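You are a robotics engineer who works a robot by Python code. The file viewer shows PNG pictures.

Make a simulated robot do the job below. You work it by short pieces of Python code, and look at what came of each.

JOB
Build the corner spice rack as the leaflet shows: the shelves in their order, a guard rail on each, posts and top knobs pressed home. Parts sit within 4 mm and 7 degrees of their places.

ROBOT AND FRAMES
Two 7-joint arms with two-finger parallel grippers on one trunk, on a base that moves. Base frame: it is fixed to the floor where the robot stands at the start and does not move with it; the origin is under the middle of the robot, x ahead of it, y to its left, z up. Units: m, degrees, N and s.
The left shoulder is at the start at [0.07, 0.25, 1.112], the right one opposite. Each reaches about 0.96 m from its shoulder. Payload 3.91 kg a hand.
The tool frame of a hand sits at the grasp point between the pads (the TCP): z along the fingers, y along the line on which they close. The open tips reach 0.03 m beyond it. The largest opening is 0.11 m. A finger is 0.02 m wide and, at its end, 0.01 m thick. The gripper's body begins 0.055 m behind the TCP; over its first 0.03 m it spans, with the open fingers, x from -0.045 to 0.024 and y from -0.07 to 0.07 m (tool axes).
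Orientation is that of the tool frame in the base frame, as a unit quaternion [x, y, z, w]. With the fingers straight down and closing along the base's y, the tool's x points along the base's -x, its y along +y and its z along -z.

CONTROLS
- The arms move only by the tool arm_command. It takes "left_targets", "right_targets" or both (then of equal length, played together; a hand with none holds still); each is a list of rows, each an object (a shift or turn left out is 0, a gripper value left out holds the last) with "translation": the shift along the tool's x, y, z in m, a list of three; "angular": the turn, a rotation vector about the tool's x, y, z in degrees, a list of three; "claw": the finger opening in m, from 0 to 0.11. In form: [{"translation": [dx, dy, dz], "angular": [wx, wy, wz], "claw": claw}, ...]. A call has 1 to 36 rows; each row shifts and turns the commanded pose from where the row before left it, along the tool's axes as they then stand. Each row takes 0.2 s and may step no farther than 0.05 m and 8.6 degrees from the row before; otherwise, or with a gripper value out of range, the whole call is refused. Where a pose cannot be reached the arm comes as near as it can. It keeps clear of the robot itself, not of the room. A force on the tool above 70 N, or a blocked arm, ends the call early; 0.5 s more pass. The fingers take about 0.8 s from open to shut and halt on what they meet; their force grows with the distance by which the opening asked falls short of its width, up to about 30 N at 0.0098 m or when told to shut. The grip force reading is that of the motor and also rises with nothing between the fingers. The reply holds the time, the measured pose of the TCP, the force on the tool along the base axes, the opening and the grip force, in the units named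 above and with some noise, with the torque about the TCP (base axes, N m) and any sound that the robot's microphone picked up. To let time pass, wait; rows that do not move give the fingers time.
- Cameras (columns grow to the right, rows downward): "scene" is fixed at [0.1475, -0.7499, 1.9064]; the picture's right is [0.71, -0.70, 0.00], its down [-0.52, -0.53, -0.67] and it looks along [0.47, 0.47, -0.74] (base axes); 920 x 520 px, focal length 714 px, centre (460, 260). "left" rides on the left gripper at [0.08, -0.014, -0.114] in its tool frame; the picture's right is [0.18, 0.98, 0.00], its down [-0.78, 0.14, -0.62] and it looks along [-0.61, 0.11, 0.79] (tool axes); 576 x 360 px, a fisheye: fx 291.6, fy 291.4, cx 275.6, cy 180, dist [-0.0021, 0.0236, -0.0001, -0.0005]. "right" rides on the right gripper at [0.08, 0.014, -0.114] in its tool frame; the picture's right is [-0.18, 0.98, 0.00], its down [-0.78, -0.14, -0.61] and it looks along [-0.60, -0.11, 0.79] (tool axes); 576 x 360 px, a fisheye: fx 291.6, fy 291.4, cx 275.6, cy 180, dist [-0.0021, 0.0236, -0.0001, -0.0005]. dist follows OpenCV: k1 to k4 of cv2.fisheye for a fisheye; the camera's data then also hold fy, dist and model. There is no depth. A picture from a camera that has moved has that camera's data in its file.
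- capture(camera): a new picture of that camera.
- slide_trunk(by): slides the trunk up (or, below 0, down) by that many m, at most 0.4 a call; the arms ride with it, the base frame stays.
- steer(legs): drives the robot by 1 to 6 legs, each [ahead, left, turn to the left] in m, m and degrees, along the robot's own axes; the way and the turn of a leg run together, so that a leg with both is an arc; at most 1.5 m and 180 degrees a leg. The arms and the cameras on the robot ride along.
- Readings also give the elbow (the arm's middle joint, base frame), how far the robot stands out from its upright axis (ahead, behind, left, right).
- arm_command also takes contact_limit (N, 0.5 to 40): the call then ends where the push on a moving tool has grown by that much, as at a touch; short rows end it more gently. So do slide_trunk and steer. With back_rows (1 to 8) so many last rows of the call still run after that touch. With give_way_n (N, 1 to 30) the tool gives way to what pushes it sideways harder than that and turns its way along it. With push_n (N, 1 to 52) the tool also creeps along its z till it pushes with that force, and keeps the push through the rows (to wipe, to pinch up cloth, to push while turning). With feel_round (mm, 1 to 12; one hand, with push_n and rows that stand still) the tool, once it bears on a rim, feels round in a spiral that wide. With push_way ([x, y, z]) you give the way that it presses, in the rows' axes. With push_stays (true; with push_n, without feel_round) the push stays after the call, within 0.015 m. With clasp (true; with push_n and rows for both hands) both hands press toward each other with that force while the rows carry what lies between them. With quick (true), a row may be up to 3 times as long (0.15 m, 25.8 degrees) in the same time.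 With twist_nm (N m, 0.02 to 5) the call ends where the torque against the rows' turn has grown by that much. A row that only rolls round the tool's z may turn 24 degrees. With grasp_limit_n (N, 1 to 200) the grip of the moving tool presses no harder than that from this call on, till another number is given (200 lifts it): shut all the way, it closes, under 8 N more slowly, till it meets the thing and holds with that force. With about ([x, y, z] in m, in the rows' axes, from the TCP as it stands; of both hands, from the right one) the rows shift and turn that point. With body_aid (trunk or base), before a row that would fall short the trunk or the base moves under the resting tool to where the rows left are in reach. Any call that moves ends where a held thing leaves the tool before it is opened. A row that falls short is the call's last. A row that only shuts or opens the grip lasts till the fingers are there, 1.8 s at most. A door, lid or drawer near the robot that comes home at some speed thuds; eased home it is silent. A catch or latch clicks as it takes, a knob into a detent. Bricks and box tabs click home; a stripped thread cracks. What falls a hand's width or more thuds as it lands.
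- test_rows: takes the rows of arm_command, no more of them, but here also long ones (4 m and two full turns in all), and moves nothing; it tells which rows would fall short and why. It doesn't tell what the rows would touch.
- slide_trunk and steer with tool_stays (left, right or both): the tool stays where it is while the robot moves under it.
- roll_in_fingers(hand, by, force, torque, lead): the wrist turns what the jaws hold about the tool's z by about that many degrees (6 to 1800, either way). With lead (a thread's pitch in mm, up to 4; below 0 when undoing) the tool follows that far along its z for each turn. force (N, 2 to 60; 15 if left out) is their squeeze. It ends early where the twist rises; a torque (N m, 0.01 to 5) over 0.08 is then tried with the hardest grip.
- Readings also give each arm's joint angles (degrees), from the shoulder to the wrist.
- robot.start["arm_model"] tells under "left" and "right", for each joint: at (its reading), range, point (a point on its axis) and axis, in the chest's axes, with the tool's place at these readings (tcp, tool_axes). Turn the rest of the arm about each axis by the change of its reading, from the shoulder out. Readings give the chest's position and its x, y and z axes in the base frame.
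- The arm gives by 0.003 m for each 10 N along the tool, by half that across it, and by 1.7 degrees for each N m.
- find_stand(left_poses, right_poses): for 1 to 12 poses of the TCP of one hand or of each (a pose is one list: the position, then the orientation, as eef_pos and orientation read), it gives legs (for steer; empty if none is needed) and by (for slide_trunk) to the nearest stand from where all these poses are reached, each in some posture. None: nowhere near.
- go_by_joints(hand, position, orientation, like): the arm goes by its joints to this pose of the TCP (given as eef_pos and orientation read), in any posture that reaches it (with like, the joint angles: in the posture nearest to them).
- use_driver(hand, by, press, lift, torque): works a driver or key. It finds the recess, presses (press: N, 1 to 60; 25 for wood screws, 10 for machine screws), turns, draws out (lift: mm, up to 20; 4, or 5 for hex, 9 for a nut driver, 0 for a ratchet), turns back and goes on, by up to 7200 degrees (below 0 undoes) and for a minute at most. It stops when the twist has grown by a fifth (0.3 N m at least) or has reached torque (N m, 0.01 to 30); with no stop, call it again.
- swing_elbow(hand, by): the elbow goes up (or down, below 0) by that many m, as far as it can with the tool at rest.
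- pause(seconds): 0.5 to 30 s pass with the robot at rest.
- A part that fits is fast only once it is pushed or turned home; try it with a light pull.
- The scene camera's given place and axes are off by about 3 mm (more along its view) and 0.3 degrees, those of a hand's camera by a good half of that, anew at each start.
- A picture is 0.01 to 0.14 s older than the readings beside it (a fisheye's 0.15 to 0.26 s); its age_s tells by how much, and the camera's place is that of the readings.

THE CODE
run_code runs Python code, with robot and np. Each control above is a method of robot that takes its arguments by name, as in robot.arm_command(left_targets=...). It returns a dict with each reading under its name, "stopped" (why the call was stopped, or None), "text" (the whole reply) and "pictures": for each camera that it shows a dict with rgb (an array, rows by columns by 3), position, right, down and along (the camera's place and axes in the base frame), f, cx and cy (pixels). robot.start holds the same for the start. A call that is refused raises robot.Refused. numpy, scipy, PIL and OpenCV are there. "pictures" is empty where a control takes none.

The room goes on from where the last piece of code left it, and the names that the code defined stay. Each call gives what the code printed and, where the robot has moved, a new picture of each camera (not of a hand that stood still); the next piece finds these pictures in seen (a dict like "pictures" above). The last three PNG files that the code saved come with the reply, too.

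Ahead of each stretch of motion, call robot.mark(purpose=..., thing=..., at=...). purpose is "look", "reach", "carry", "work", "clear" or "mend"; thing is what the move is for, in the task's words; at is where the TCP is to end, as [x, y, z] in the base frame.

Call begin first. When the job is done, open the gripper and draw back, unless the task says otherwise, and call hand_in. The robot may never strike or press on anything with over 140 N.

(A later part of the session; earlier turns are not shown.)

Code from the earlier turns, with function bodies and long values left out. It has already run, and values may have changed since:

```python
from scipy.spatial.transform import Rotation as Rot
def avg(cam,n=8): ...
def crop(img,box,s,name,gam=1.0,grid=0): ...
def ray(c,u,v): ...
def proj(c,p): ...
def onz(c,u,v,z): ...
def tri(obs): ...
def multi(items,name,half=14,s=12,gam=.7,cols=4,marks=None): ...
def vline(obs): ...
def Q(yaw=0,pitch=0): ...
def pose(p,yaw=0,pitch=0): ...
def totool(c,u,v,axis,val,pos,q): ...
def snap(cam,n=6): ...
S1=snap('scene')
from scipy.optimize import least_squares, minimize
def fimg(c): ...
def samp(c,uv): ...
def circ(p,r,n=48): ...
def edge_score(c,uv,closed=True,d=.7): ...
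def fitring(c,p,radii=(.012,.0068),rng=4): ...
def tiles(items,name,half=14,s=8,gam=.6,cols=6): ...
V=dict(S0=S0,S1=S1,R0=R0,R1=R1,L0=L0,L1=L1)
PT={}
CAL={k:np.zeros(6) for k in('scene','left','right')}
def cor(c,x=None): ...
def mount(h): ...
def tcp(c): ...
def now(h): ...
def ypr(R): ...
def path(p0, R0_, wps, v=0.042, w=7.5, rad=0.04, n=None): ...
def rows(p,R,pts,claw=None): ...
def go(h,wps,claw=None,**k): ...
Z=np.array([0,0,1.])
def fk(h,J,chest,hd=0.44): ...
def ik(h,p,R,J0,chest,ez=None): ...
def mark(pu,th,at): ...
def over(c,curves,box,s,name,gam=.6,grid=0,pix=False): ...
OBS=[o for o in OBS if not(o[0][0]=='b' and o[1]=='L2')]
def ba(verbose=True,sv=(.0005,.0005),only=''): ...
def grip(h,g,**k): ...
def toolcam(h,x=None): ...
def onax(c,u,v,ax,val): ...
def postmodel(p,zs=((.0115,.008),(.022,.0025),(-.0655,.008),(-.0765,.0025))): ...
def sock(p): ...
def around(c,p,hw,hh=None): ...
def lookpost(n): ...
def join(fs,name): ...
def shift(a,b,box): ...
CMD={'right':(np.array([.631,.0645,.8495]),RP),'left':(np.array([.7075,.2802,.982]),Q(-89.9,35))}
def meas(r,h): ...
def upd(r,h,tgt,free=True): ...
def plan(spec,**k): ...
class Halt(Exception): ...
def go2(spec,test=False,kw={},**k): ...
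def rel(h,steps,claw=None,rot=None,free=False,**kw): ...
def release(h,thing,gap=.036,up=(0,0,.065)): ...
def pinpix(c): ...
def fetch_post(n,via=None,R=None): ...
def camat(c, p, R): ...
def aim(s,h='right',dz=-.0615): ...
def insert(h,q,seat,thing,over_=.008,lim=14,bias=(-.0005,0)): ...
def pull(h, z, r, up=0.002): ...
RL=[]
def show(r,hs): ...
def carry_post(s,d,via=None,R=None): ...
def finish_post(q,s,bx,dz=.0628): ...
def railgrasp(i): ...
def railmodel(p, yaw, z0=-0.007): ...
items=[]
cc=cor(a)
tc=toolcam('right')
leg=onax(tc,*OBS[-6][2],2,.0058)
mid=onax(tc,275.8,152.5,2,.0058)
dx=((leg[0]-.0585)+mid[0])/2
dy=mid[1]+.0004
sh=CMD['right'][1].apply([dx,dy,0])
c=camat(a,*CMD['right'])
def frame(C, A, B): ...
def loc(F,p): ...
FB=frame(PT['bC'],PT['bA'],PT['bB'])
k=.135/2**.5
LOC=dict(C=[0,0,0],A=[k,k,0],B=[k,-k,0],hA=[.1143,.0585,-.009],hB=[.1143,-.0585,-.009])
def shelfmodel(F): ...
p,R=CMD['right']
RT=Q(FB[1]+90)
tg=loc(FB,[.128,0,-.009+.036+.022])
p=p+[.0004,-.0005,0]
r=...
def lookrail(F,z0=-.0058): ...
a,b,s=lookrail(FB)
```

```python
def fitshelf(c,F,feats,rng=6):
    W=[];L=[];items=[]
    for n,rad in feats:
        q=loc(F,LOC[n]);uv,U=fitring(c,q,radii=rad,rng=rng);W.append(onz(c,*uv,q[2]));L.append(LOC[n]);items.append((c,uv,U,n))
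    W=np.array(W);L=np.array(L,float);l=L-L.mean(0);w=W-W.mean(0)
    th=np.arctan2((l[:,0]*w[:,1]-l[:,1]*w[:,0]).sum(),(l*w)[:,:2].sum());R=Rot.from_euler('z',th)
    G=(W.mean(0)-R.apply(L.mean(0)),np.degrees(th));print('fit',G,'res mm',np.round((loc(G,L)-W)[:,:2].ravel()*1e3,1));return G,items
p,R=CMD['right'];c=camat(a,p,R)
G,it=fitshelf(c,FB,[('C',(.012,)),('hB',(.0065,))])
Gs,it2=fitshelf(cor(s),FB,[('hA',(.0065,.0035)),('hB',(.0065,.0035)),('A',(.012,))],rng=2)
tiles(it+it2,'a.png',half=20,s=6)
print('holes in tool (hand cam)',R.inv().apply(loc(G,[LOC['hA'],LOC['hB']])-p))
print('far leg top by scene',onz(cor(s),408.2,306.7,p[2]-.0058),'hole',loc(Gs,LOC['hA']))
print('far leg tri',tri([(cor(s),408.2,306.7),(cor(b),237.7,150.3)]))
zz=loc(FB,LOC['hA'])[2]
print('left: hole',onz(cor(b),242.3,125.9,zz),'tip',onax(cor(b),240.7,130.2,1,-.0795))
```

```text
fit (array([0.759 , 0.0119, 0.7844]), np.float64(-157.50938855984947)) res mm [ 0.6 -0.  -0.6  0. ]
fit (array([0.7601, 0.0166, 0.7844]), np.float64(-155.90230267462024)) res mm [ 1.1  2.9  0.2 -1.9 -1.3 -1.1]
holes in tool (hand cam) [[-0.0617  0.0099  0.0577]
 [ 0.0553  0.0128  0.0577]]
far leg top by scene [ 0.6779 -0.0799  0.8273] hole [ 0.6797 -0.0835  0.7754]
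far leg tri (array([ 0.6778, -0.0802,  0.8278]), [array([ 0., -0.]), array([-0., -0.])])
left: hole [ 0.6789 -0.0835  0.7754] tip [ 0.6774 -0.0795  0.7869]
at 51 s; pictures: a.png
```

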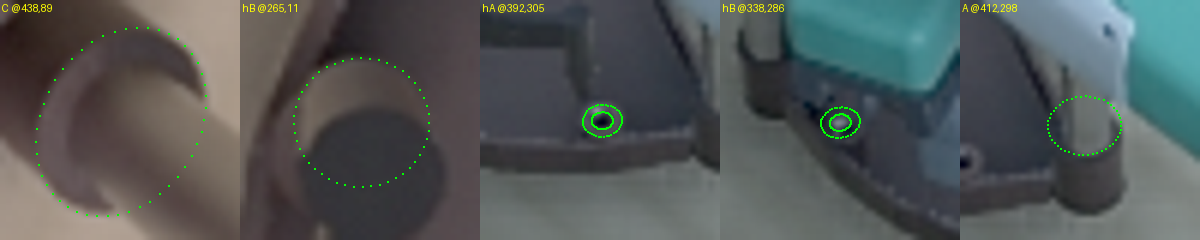

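```python
q=p+R.apply([-.0042,-.0007,0])
r,z=insert('right',q,.811,'guard rail',bias=(0,0),lim=12)
a,b,s=lookrail(FB)
```

```text
stopped: True | clock 52.4
  > stopped in row 4 (right hand): the force on the tool changed by as much as was asked; the commanded pose now lies on the row's line, as far along as the tool got
  right [ 0.6428 -0.0366  0.8258] [-66.18  -0.02   0.35] F [0.9, -1.3, 1.5] T [0.03, -0.01, -0.04] gap 0.0038 grip 29.7 
    J [73.4, 26.9, -87.9, 120.6, -106.0, 92.6, -20.4] elbow [0.6419, -0.4072, 1.005] chest z 1.1082
   above seat mm 14.8
at 52 s; pictures: scene, right, a.png, b.png, c.png
```

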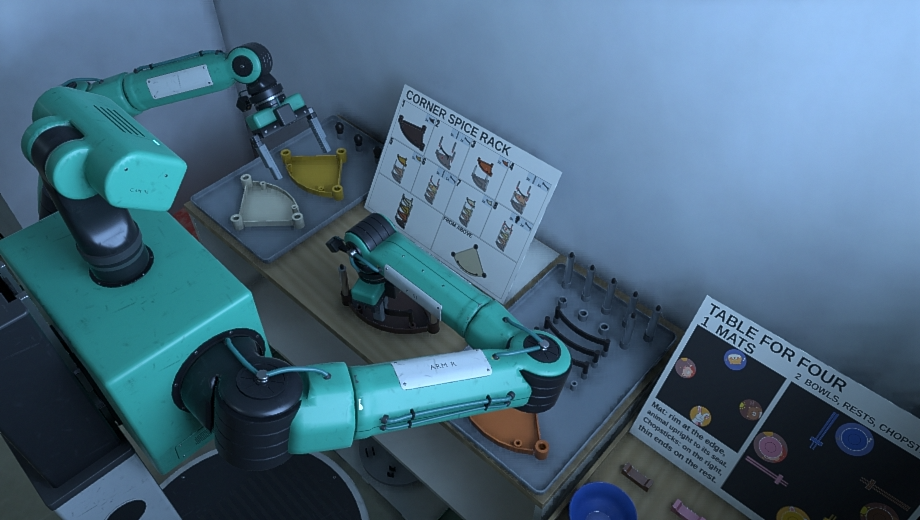

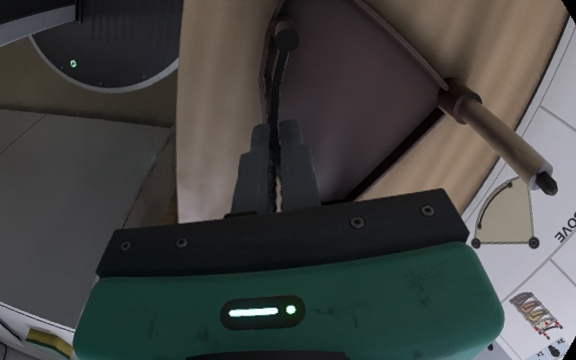

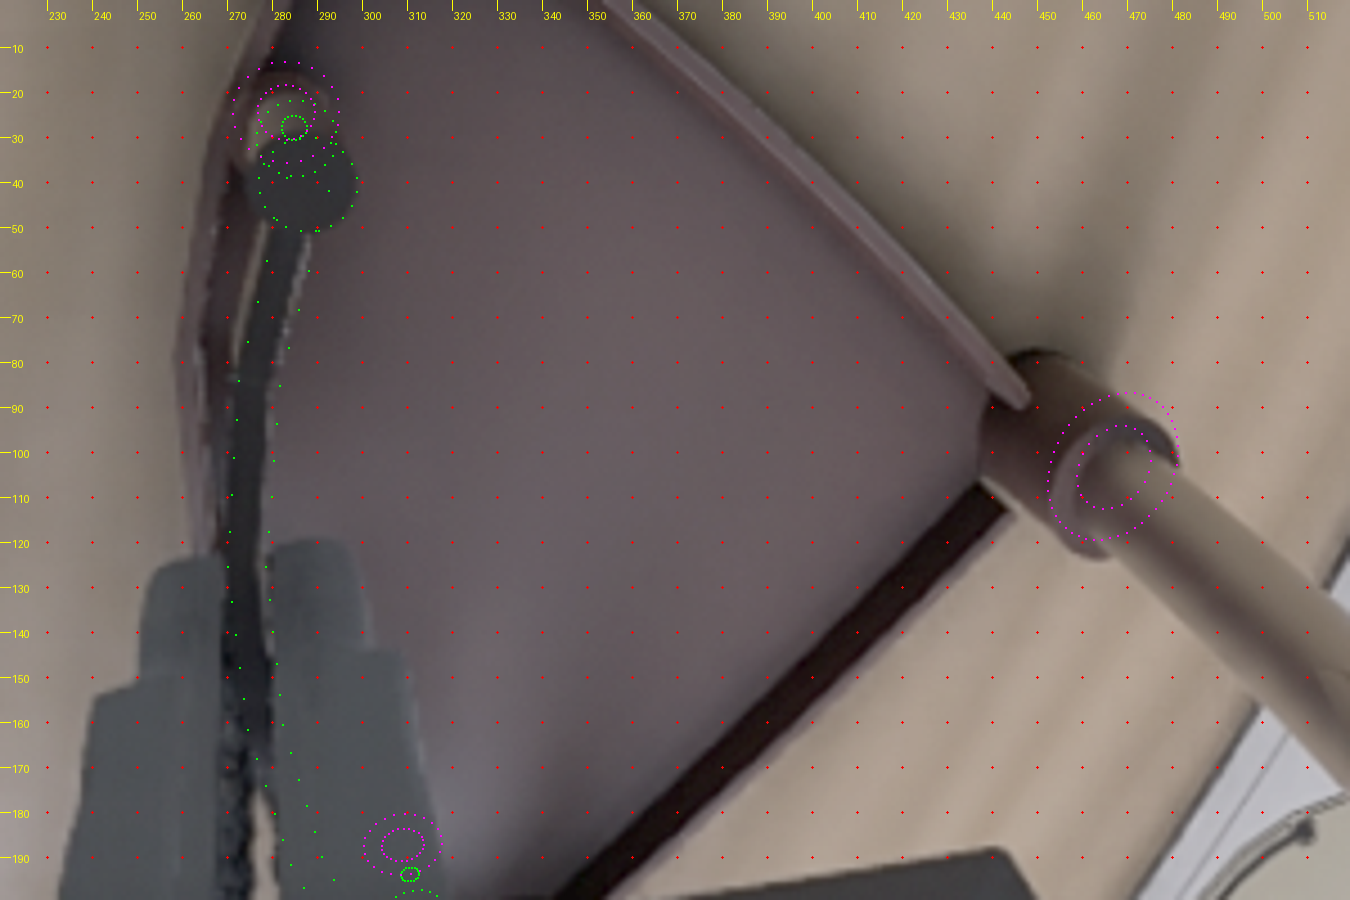

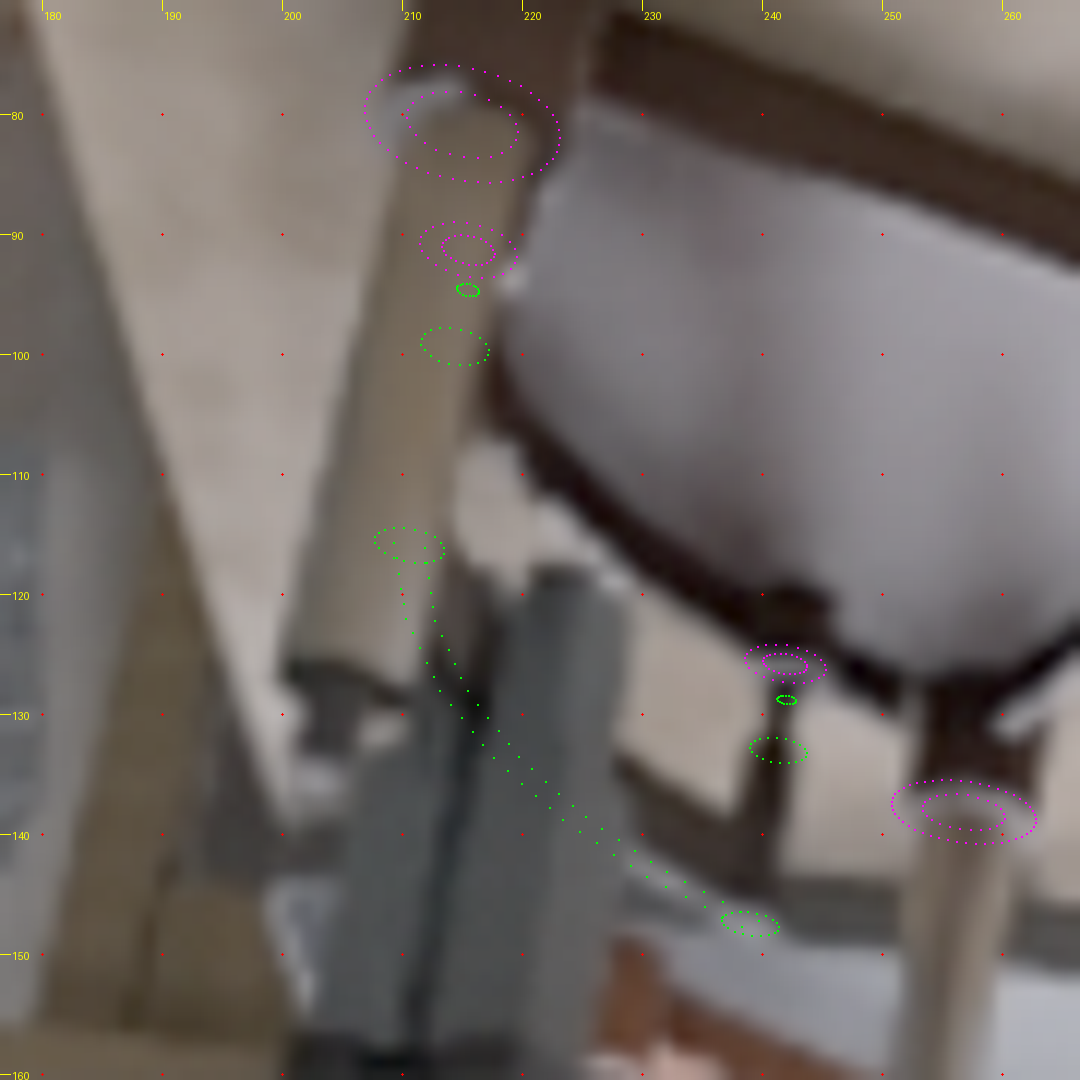

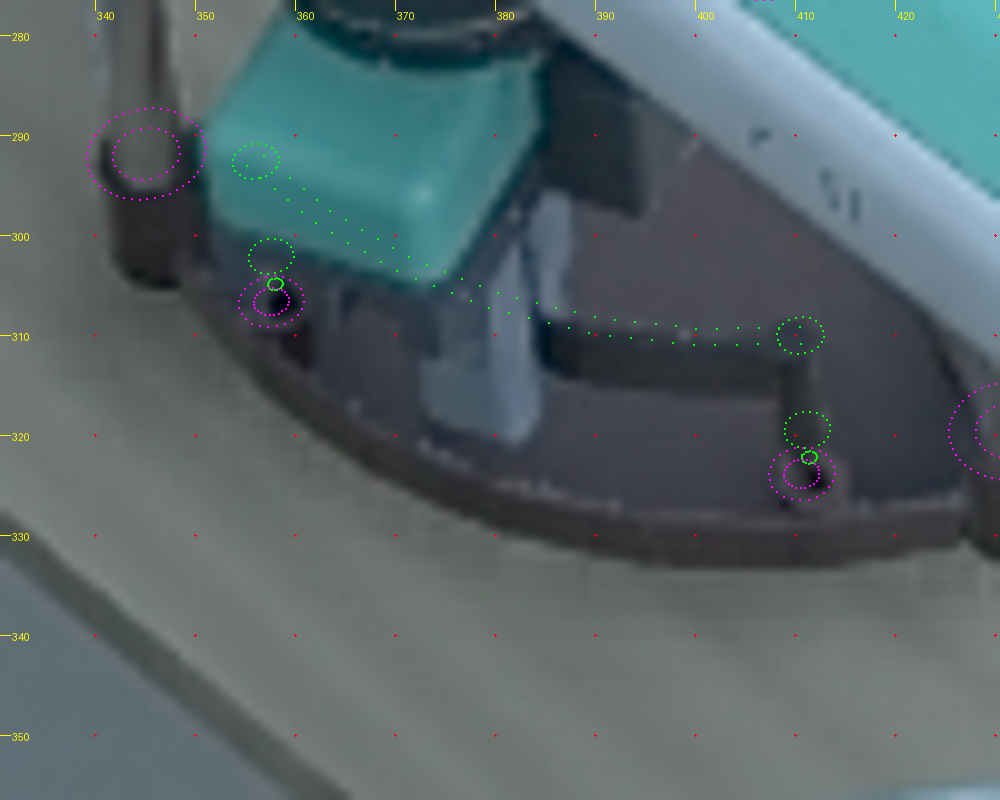

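```python
def enh(c,box,s,name,grid=5,lo=1,hi=97):
    im=c['rgb'].astype(float);sub=im[box[1]:box[3],box[0]:box[2]];a,b=np.percentile(sub,[lo,hi])
    crop(np.clip((im-a)/(b-a)*255,0,255),box,s,name,.8,grid)
a=snap('right',12);b=snap('left',12);s=snap('scene',12)
enh(a,(255,0,315,60),14,'a.png')
enh(b,(228,112,256,152),22,'b.png')
enh(s,(398,303,424,333),24,'/tmp/1.jpg',hi=85);enh(s,(346,292,372,320),24,'/tmp/2.jpg',hi=65);enh(S1,(398,303,424,333),24,'/tmp/3.jpg',hi=85);join(['/tmp/1.jpg','/tmp/2.jpg','/tmp/3.jpg'],'c.png')
```

```text
at 52 s; pictures: a.png, b.png, c.png
```

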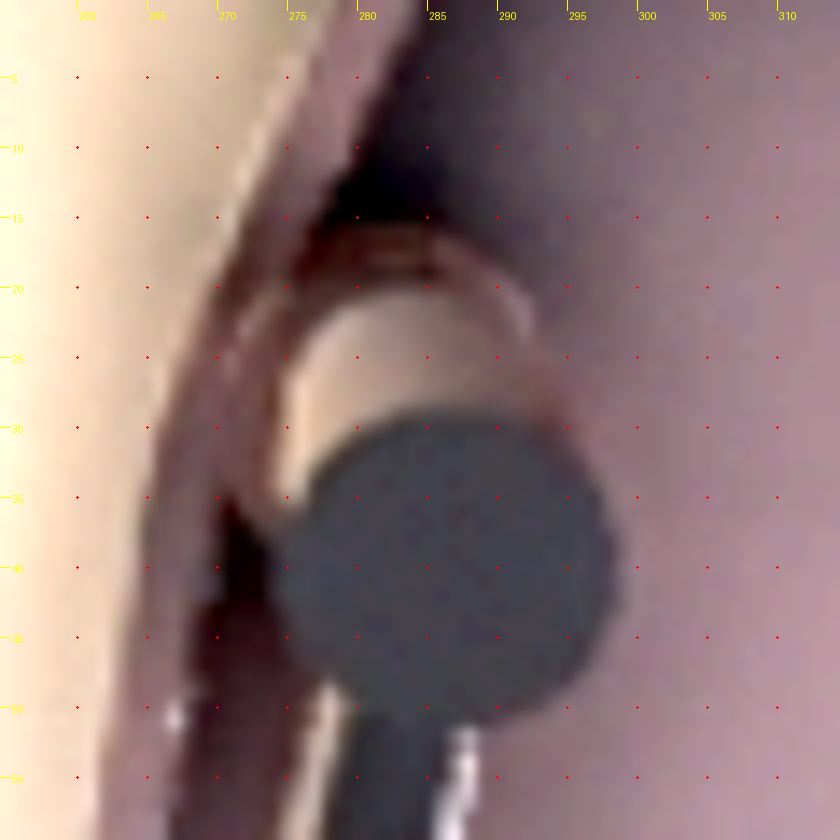

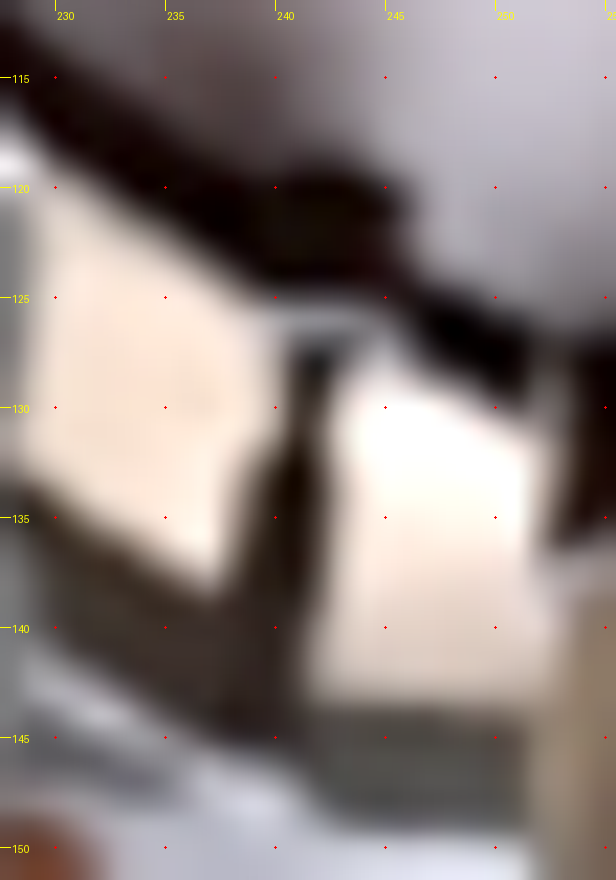

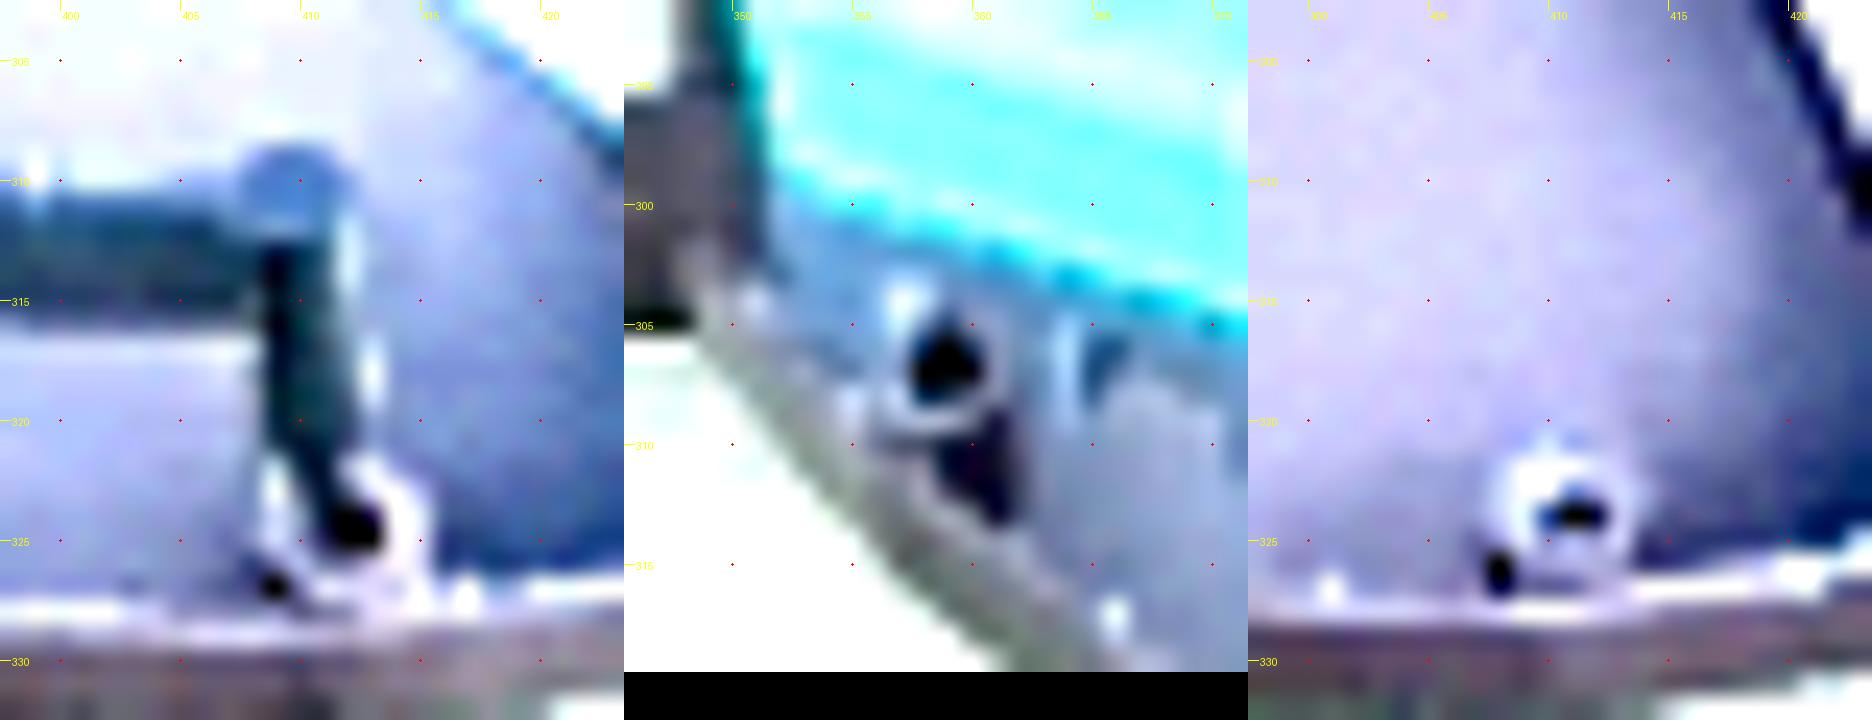

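```python
p,R=CMD['right'];d=R.apply([-.0011,.0004,0])
mark('work','guard rail',p+d-.012*Z)
r=rel('right',[d*.6+.0012*Z,d*.4]+[-.002*Z]*9,rot=[[0,0,.55],[0,0,.35]],contact_limit=10)
def zoomrail():
    a=snap('right',8);b=snap('left',8);s=snap('scene',8)
    enh(a,(255,0,315,60),10,'/tmp/1.jpg');enh(b,(228,112,256,142),20,'/tmp/2.jpg');enh(s,(398,303,424,333),20,'/tmp/3.jpg',hi=85);join(['/tmp/1.jpg','/tmp/2.jpg','/tmp/3.jpg'],'a.png');return a,b,s
a,b,s=zoomrail()
```

```text
stopped: True | clock 54.0
  > stopped in row 6 (right hand): the force on the tool changed by as much as was asked; the commanded pose now lies on the row's line, as far along as the tool got
  right [ 0.6428 -0.0357  0.8264] [-65.34   0.13   0.06] F [-0.6, 0.0, -0.1] T [-0.01, -0.02, 0.05] gap 0.0038 grip 30.3 
    J [73.6, 26.6, -87.9, 120.3, -105.6, 92.8, -21.1] elbow [0.6376, -0.4083, 1.0082] chest z 1.1082
at 54 s; pictures: scene, a.png
```

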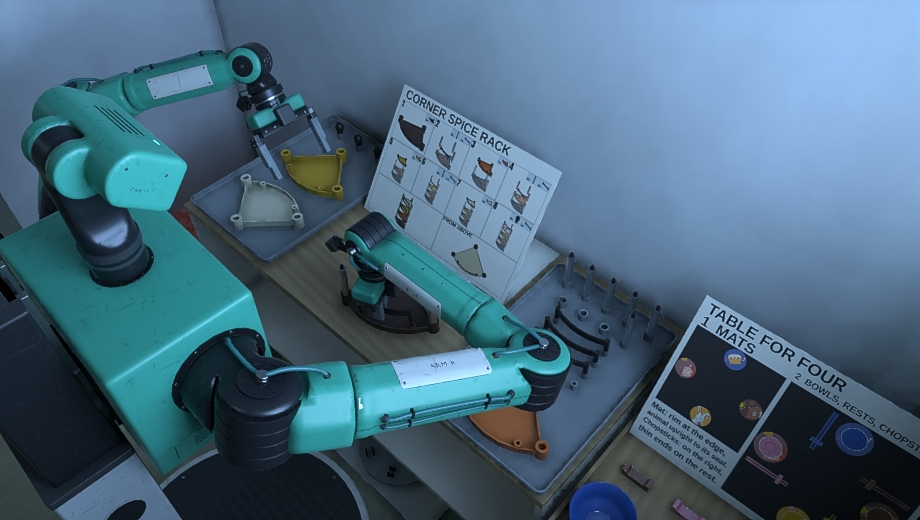

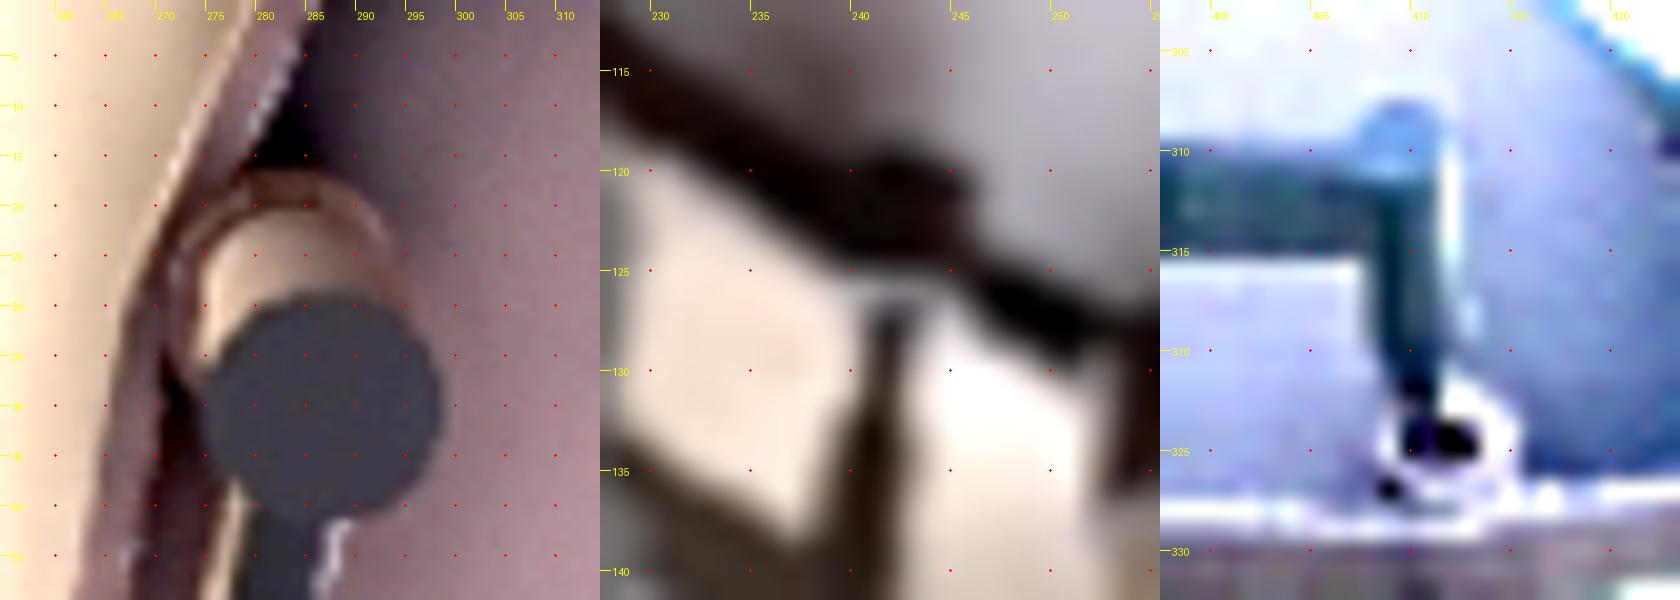

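```python
p,R=CMD['right'];d=R.apply([-.0032,0,0])
mark('mend','guard rail',p+d-.012*Z)
r=rel('right',[d*.3+.002*Z,d*.7])
a,b,s=zoomrail()
```

```text
stopped: False | clock 54.6
  right [ 0.6442 -0.0399  0.8286] [-65.38   0.17   0.1 ] F [-0.4, -0.3, -0.8] T [0.04, -0.01, 0.03] gap 0.0038 grip 29.8 
    J [73.7, 27.1, -87.7, 120.5, -105.4, 92.8, -21.5] elbow [0.6409, -0.4114, 1.0061] chest z 1.1083
at 55 s; pictures: scene, right, a.png
```

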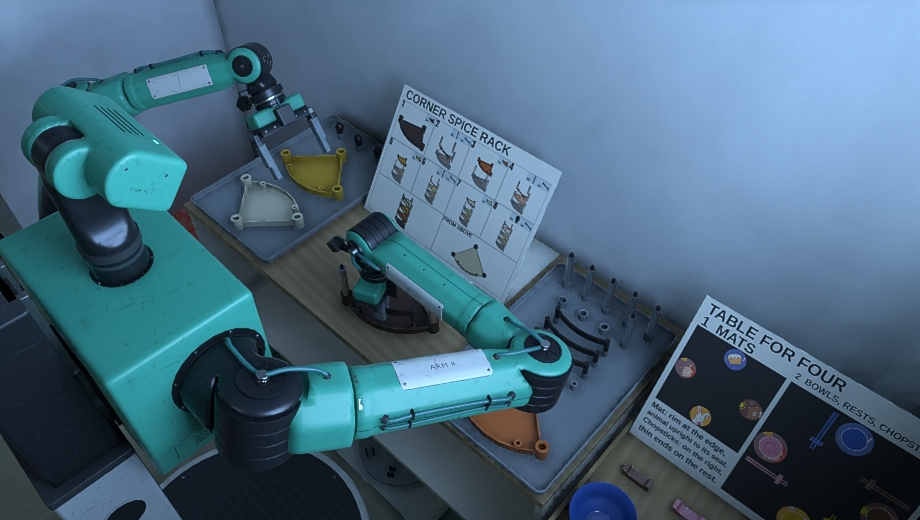

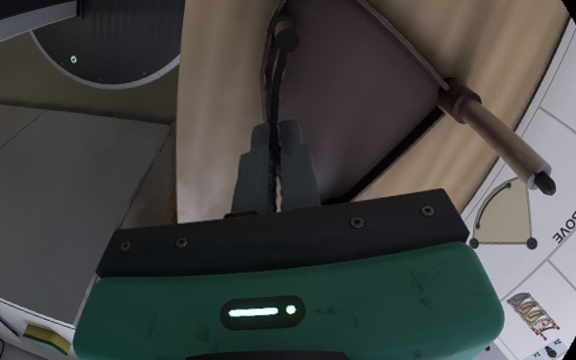

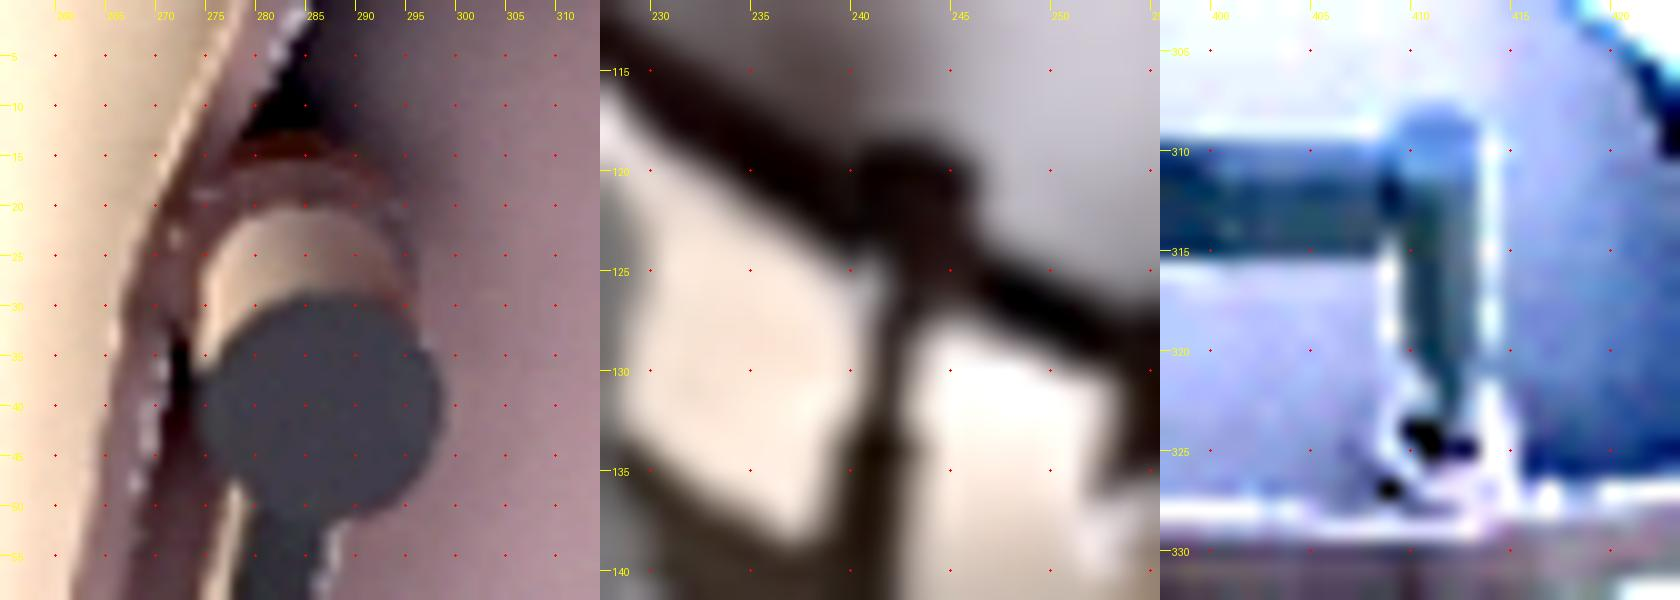

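```python
REFA=a
p,R=CMD['right'];mark('work','guard rail',p-.015*Z)
r=rel('right',[-.002*Z]*11,contact_limit=14)
a,b,s=zoomrail()
```

```text
stopped: True | clock 57.6
  > stopped in row 11 (right hand): the force on the tool changed by as much as was asked; the commanded pose now lies on the row's line, as far along as the tool got
  right [ 0.6443 -0.039   0.812 ] [-65.37   0.05   0.09] F [-0.9, -0.5, 2.6] T [0.05, 0.04, -0.03] gap 0.0038 grip 29.8 
    J [72.5, 27.1, -88.8, 119.7, -107.2, 91.7, -22.0] elbow [0.6402, -0.4099, 0.9991] chest z 1.1083
at 58 s; pictures: scene, right, a.png
```

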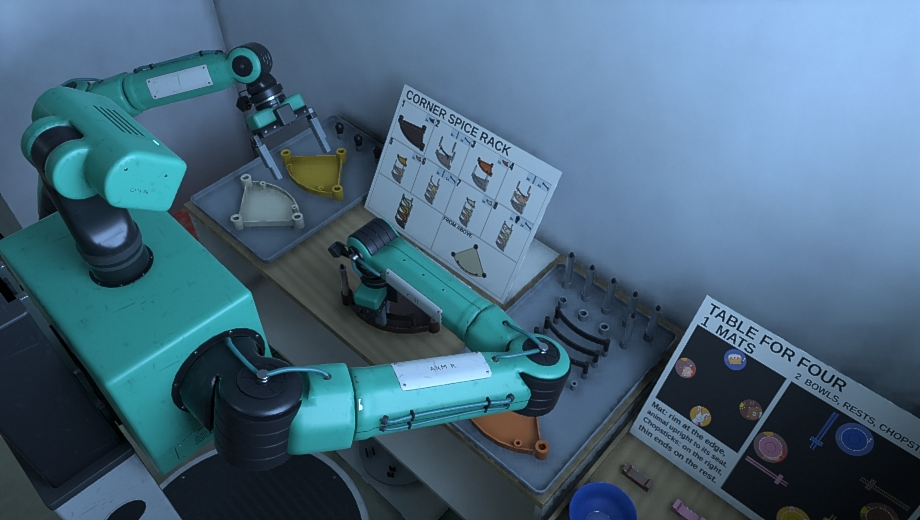

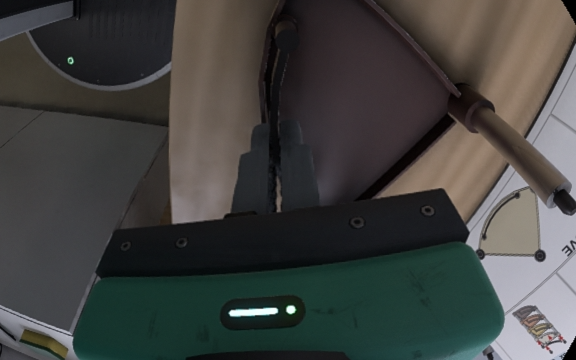

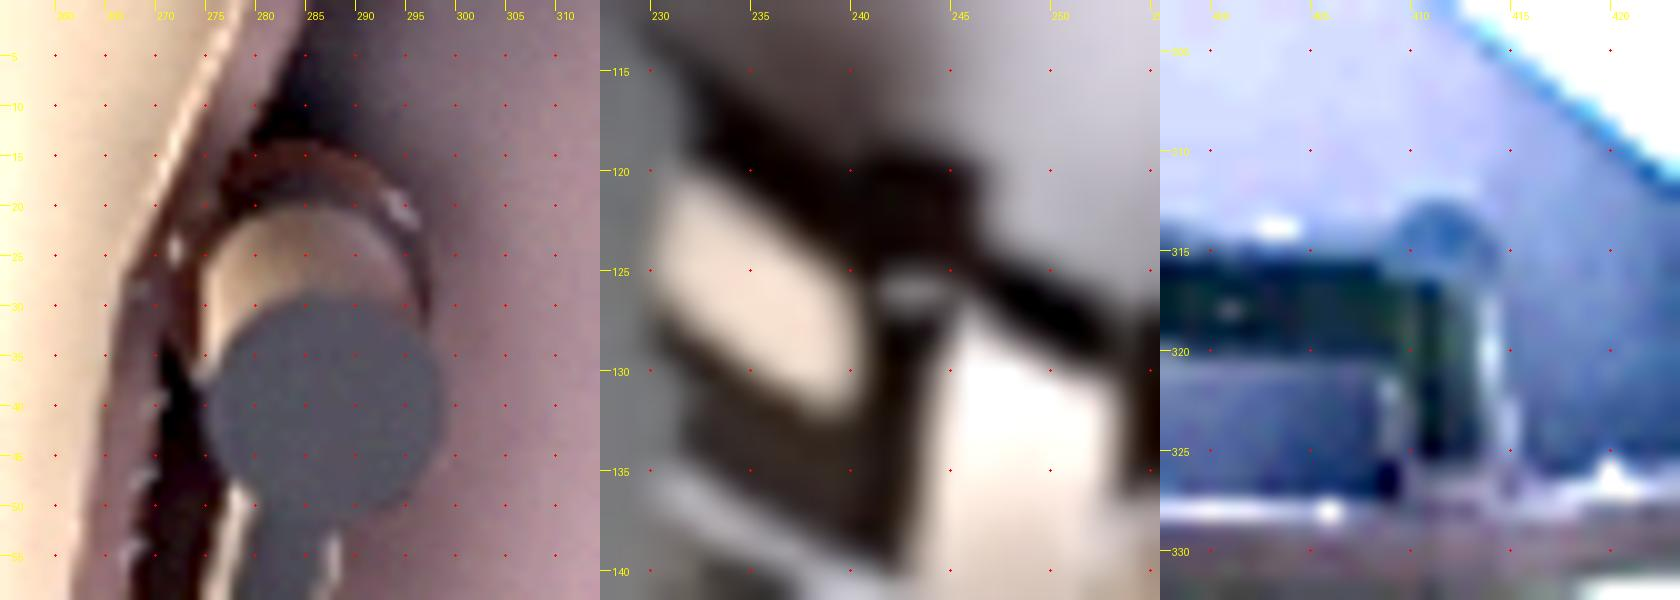

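```python
REFS=a
r=rel('right',[-.003*Z]*3+[0*Z]*2)
a2=snap('right',3);print(shift(a,a2,(430,60,500,140)),shift(a,a2,(270,25,305,55)))
```

```text
stopped: False | clock 58.6
  right [ 0.6437 -0.0387  0.8117] [-65.35   0.09   0.42] F [-1.9, -3.7, 22.2] T [0.03, -0.01, -0.02] gap 0.0038 grip 30.5 
    J [72.4, 27.1, -88.9, 119.7, -107.6, 91.5, -22.1] elbow [0.6397, -0.4099, 1.0001] chest z 1.1086
(array([-0.51, -0.53]), 0.999) (array([ 0.05, -0.02]), 0.981)
at 59 s; pictures: scene
```

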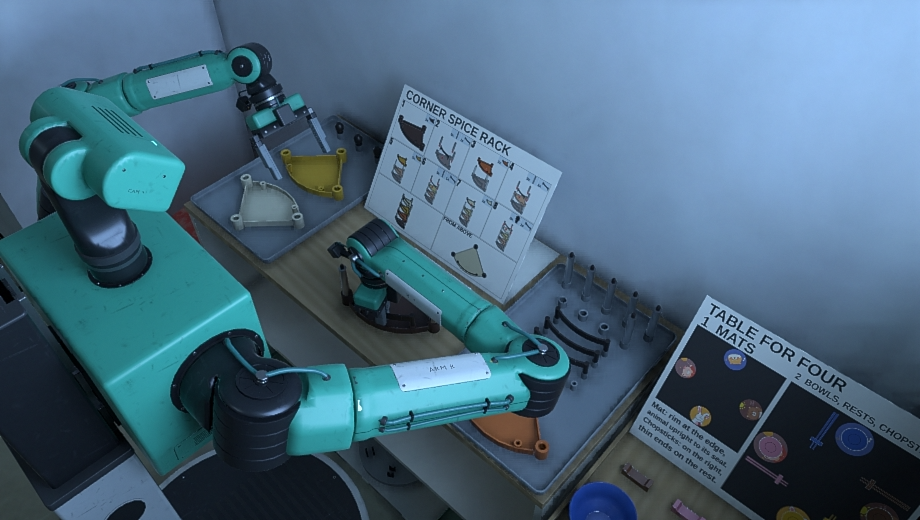

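```python
p,R=CMD['right'];mark('clear','guard rail',p+.11*Z)
p1=p+.0095*Z;t=p1+.10*Z
rw=rows(p,R,[(p+.005*Z,R),(p1,R)])+[{'claw':.024}]+rows(p1,R,path(p1,R,[(t,R,.9)]))
r=robot.arm_command(right_targets=rw);show(r,['right']);upd(r,'right',(t,R))
FO=frame(PT['oC'],PT['oA'],PT['oB']);FY=frame(PT['yC'],PT['yA'],PT['yB']);FW=frame(PT['wC'],PT['wA'],PT['wB']);print(FO,FY,FW)
def walls(F,z,off=0,rad=.135,za=None):
    an=np.radians(np.linspace(-40,40,40));s=np.linspace(.012,.123,30);e1=np.array([1,1,0])/2**.5;e2=np.array([1,-1,0])/2**.5
    return loc(F,np.vstack([np.stack([rad*np.cos(an),rad*np.sin(an),0*an+(z if za is None else za)],1),s[:,None]*e1+off*e2+z*Z,s[:,None]*e2+off*e1+z*Z]))
def pnp(c,obs,x0=None):
    f=lambda x:np.r_[np.concatenate([proj(cor(c,CAL[c['name']]+x),p)-uv for p,uv in obs])/.4,x[:3]/.001,x[3:]/.002]
    return cor(c,CAL[c['name']]+least_squares(f,np.zeros(6),x_scale=.001).x)
c6=pnp(V['R6'],[(PT[o[0]],o[2]) for o in OBS if o[1]=='R6'])
over(V['R6'],[proj(c6,x) for x in(walls(FO,-.012),walls(FO,-.027),shelfmodel(FO),np.vstack([circ(PT[n]-.03*Z,.012) for n in('oB','oC')]))],(0,0,260,240),5,'a.png',.6,20,pix=True)
over(V['L2'],[walls(FB,-.012),walls(FB,-.030),shelfmodel(FB),np.vstack([circ(PT[n]-.03*Z,.012) for n in('bB','bC')])],(200,55,310,145),11,'b.png',.6,10)
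over(V['R5'],[walls(FB,-.012),walls(FB,-.030),shelfmodel(FB),np.vstack([circ(PT[n]-.03*Z,.012) for n in('bB','bA')])],(100,45,300,200),6,'c.png',.5,10)
```

```text
stopped: False | clock 61.5
  right [ 0.6448 -0.0395  0.9142] [-65.32   0.16   0.18] F [-0.3, 0.5, -0.7] T [0.0, 0.0, 0.0] gap 0.0239 grip 0.1 
    J [80.5, 26.5, -80.8, 122.1, -95.0, 98.6, -19.7] elbow [0.6524, -0.4067, 1.0503] chest z 1.1085
(array([ 0.7493, -0.3425,  0.7879]), np.float64(-176.598347626105)) (array([0.903 , 0.4205, 0.7879]), np.float64(-177.19512575493582)) (array([0.5911, 0.4008, 0.7879]), np.float64(2.724483353716353))
at 62 s; pictures: scene, right, a.png, b.png, c.png
```

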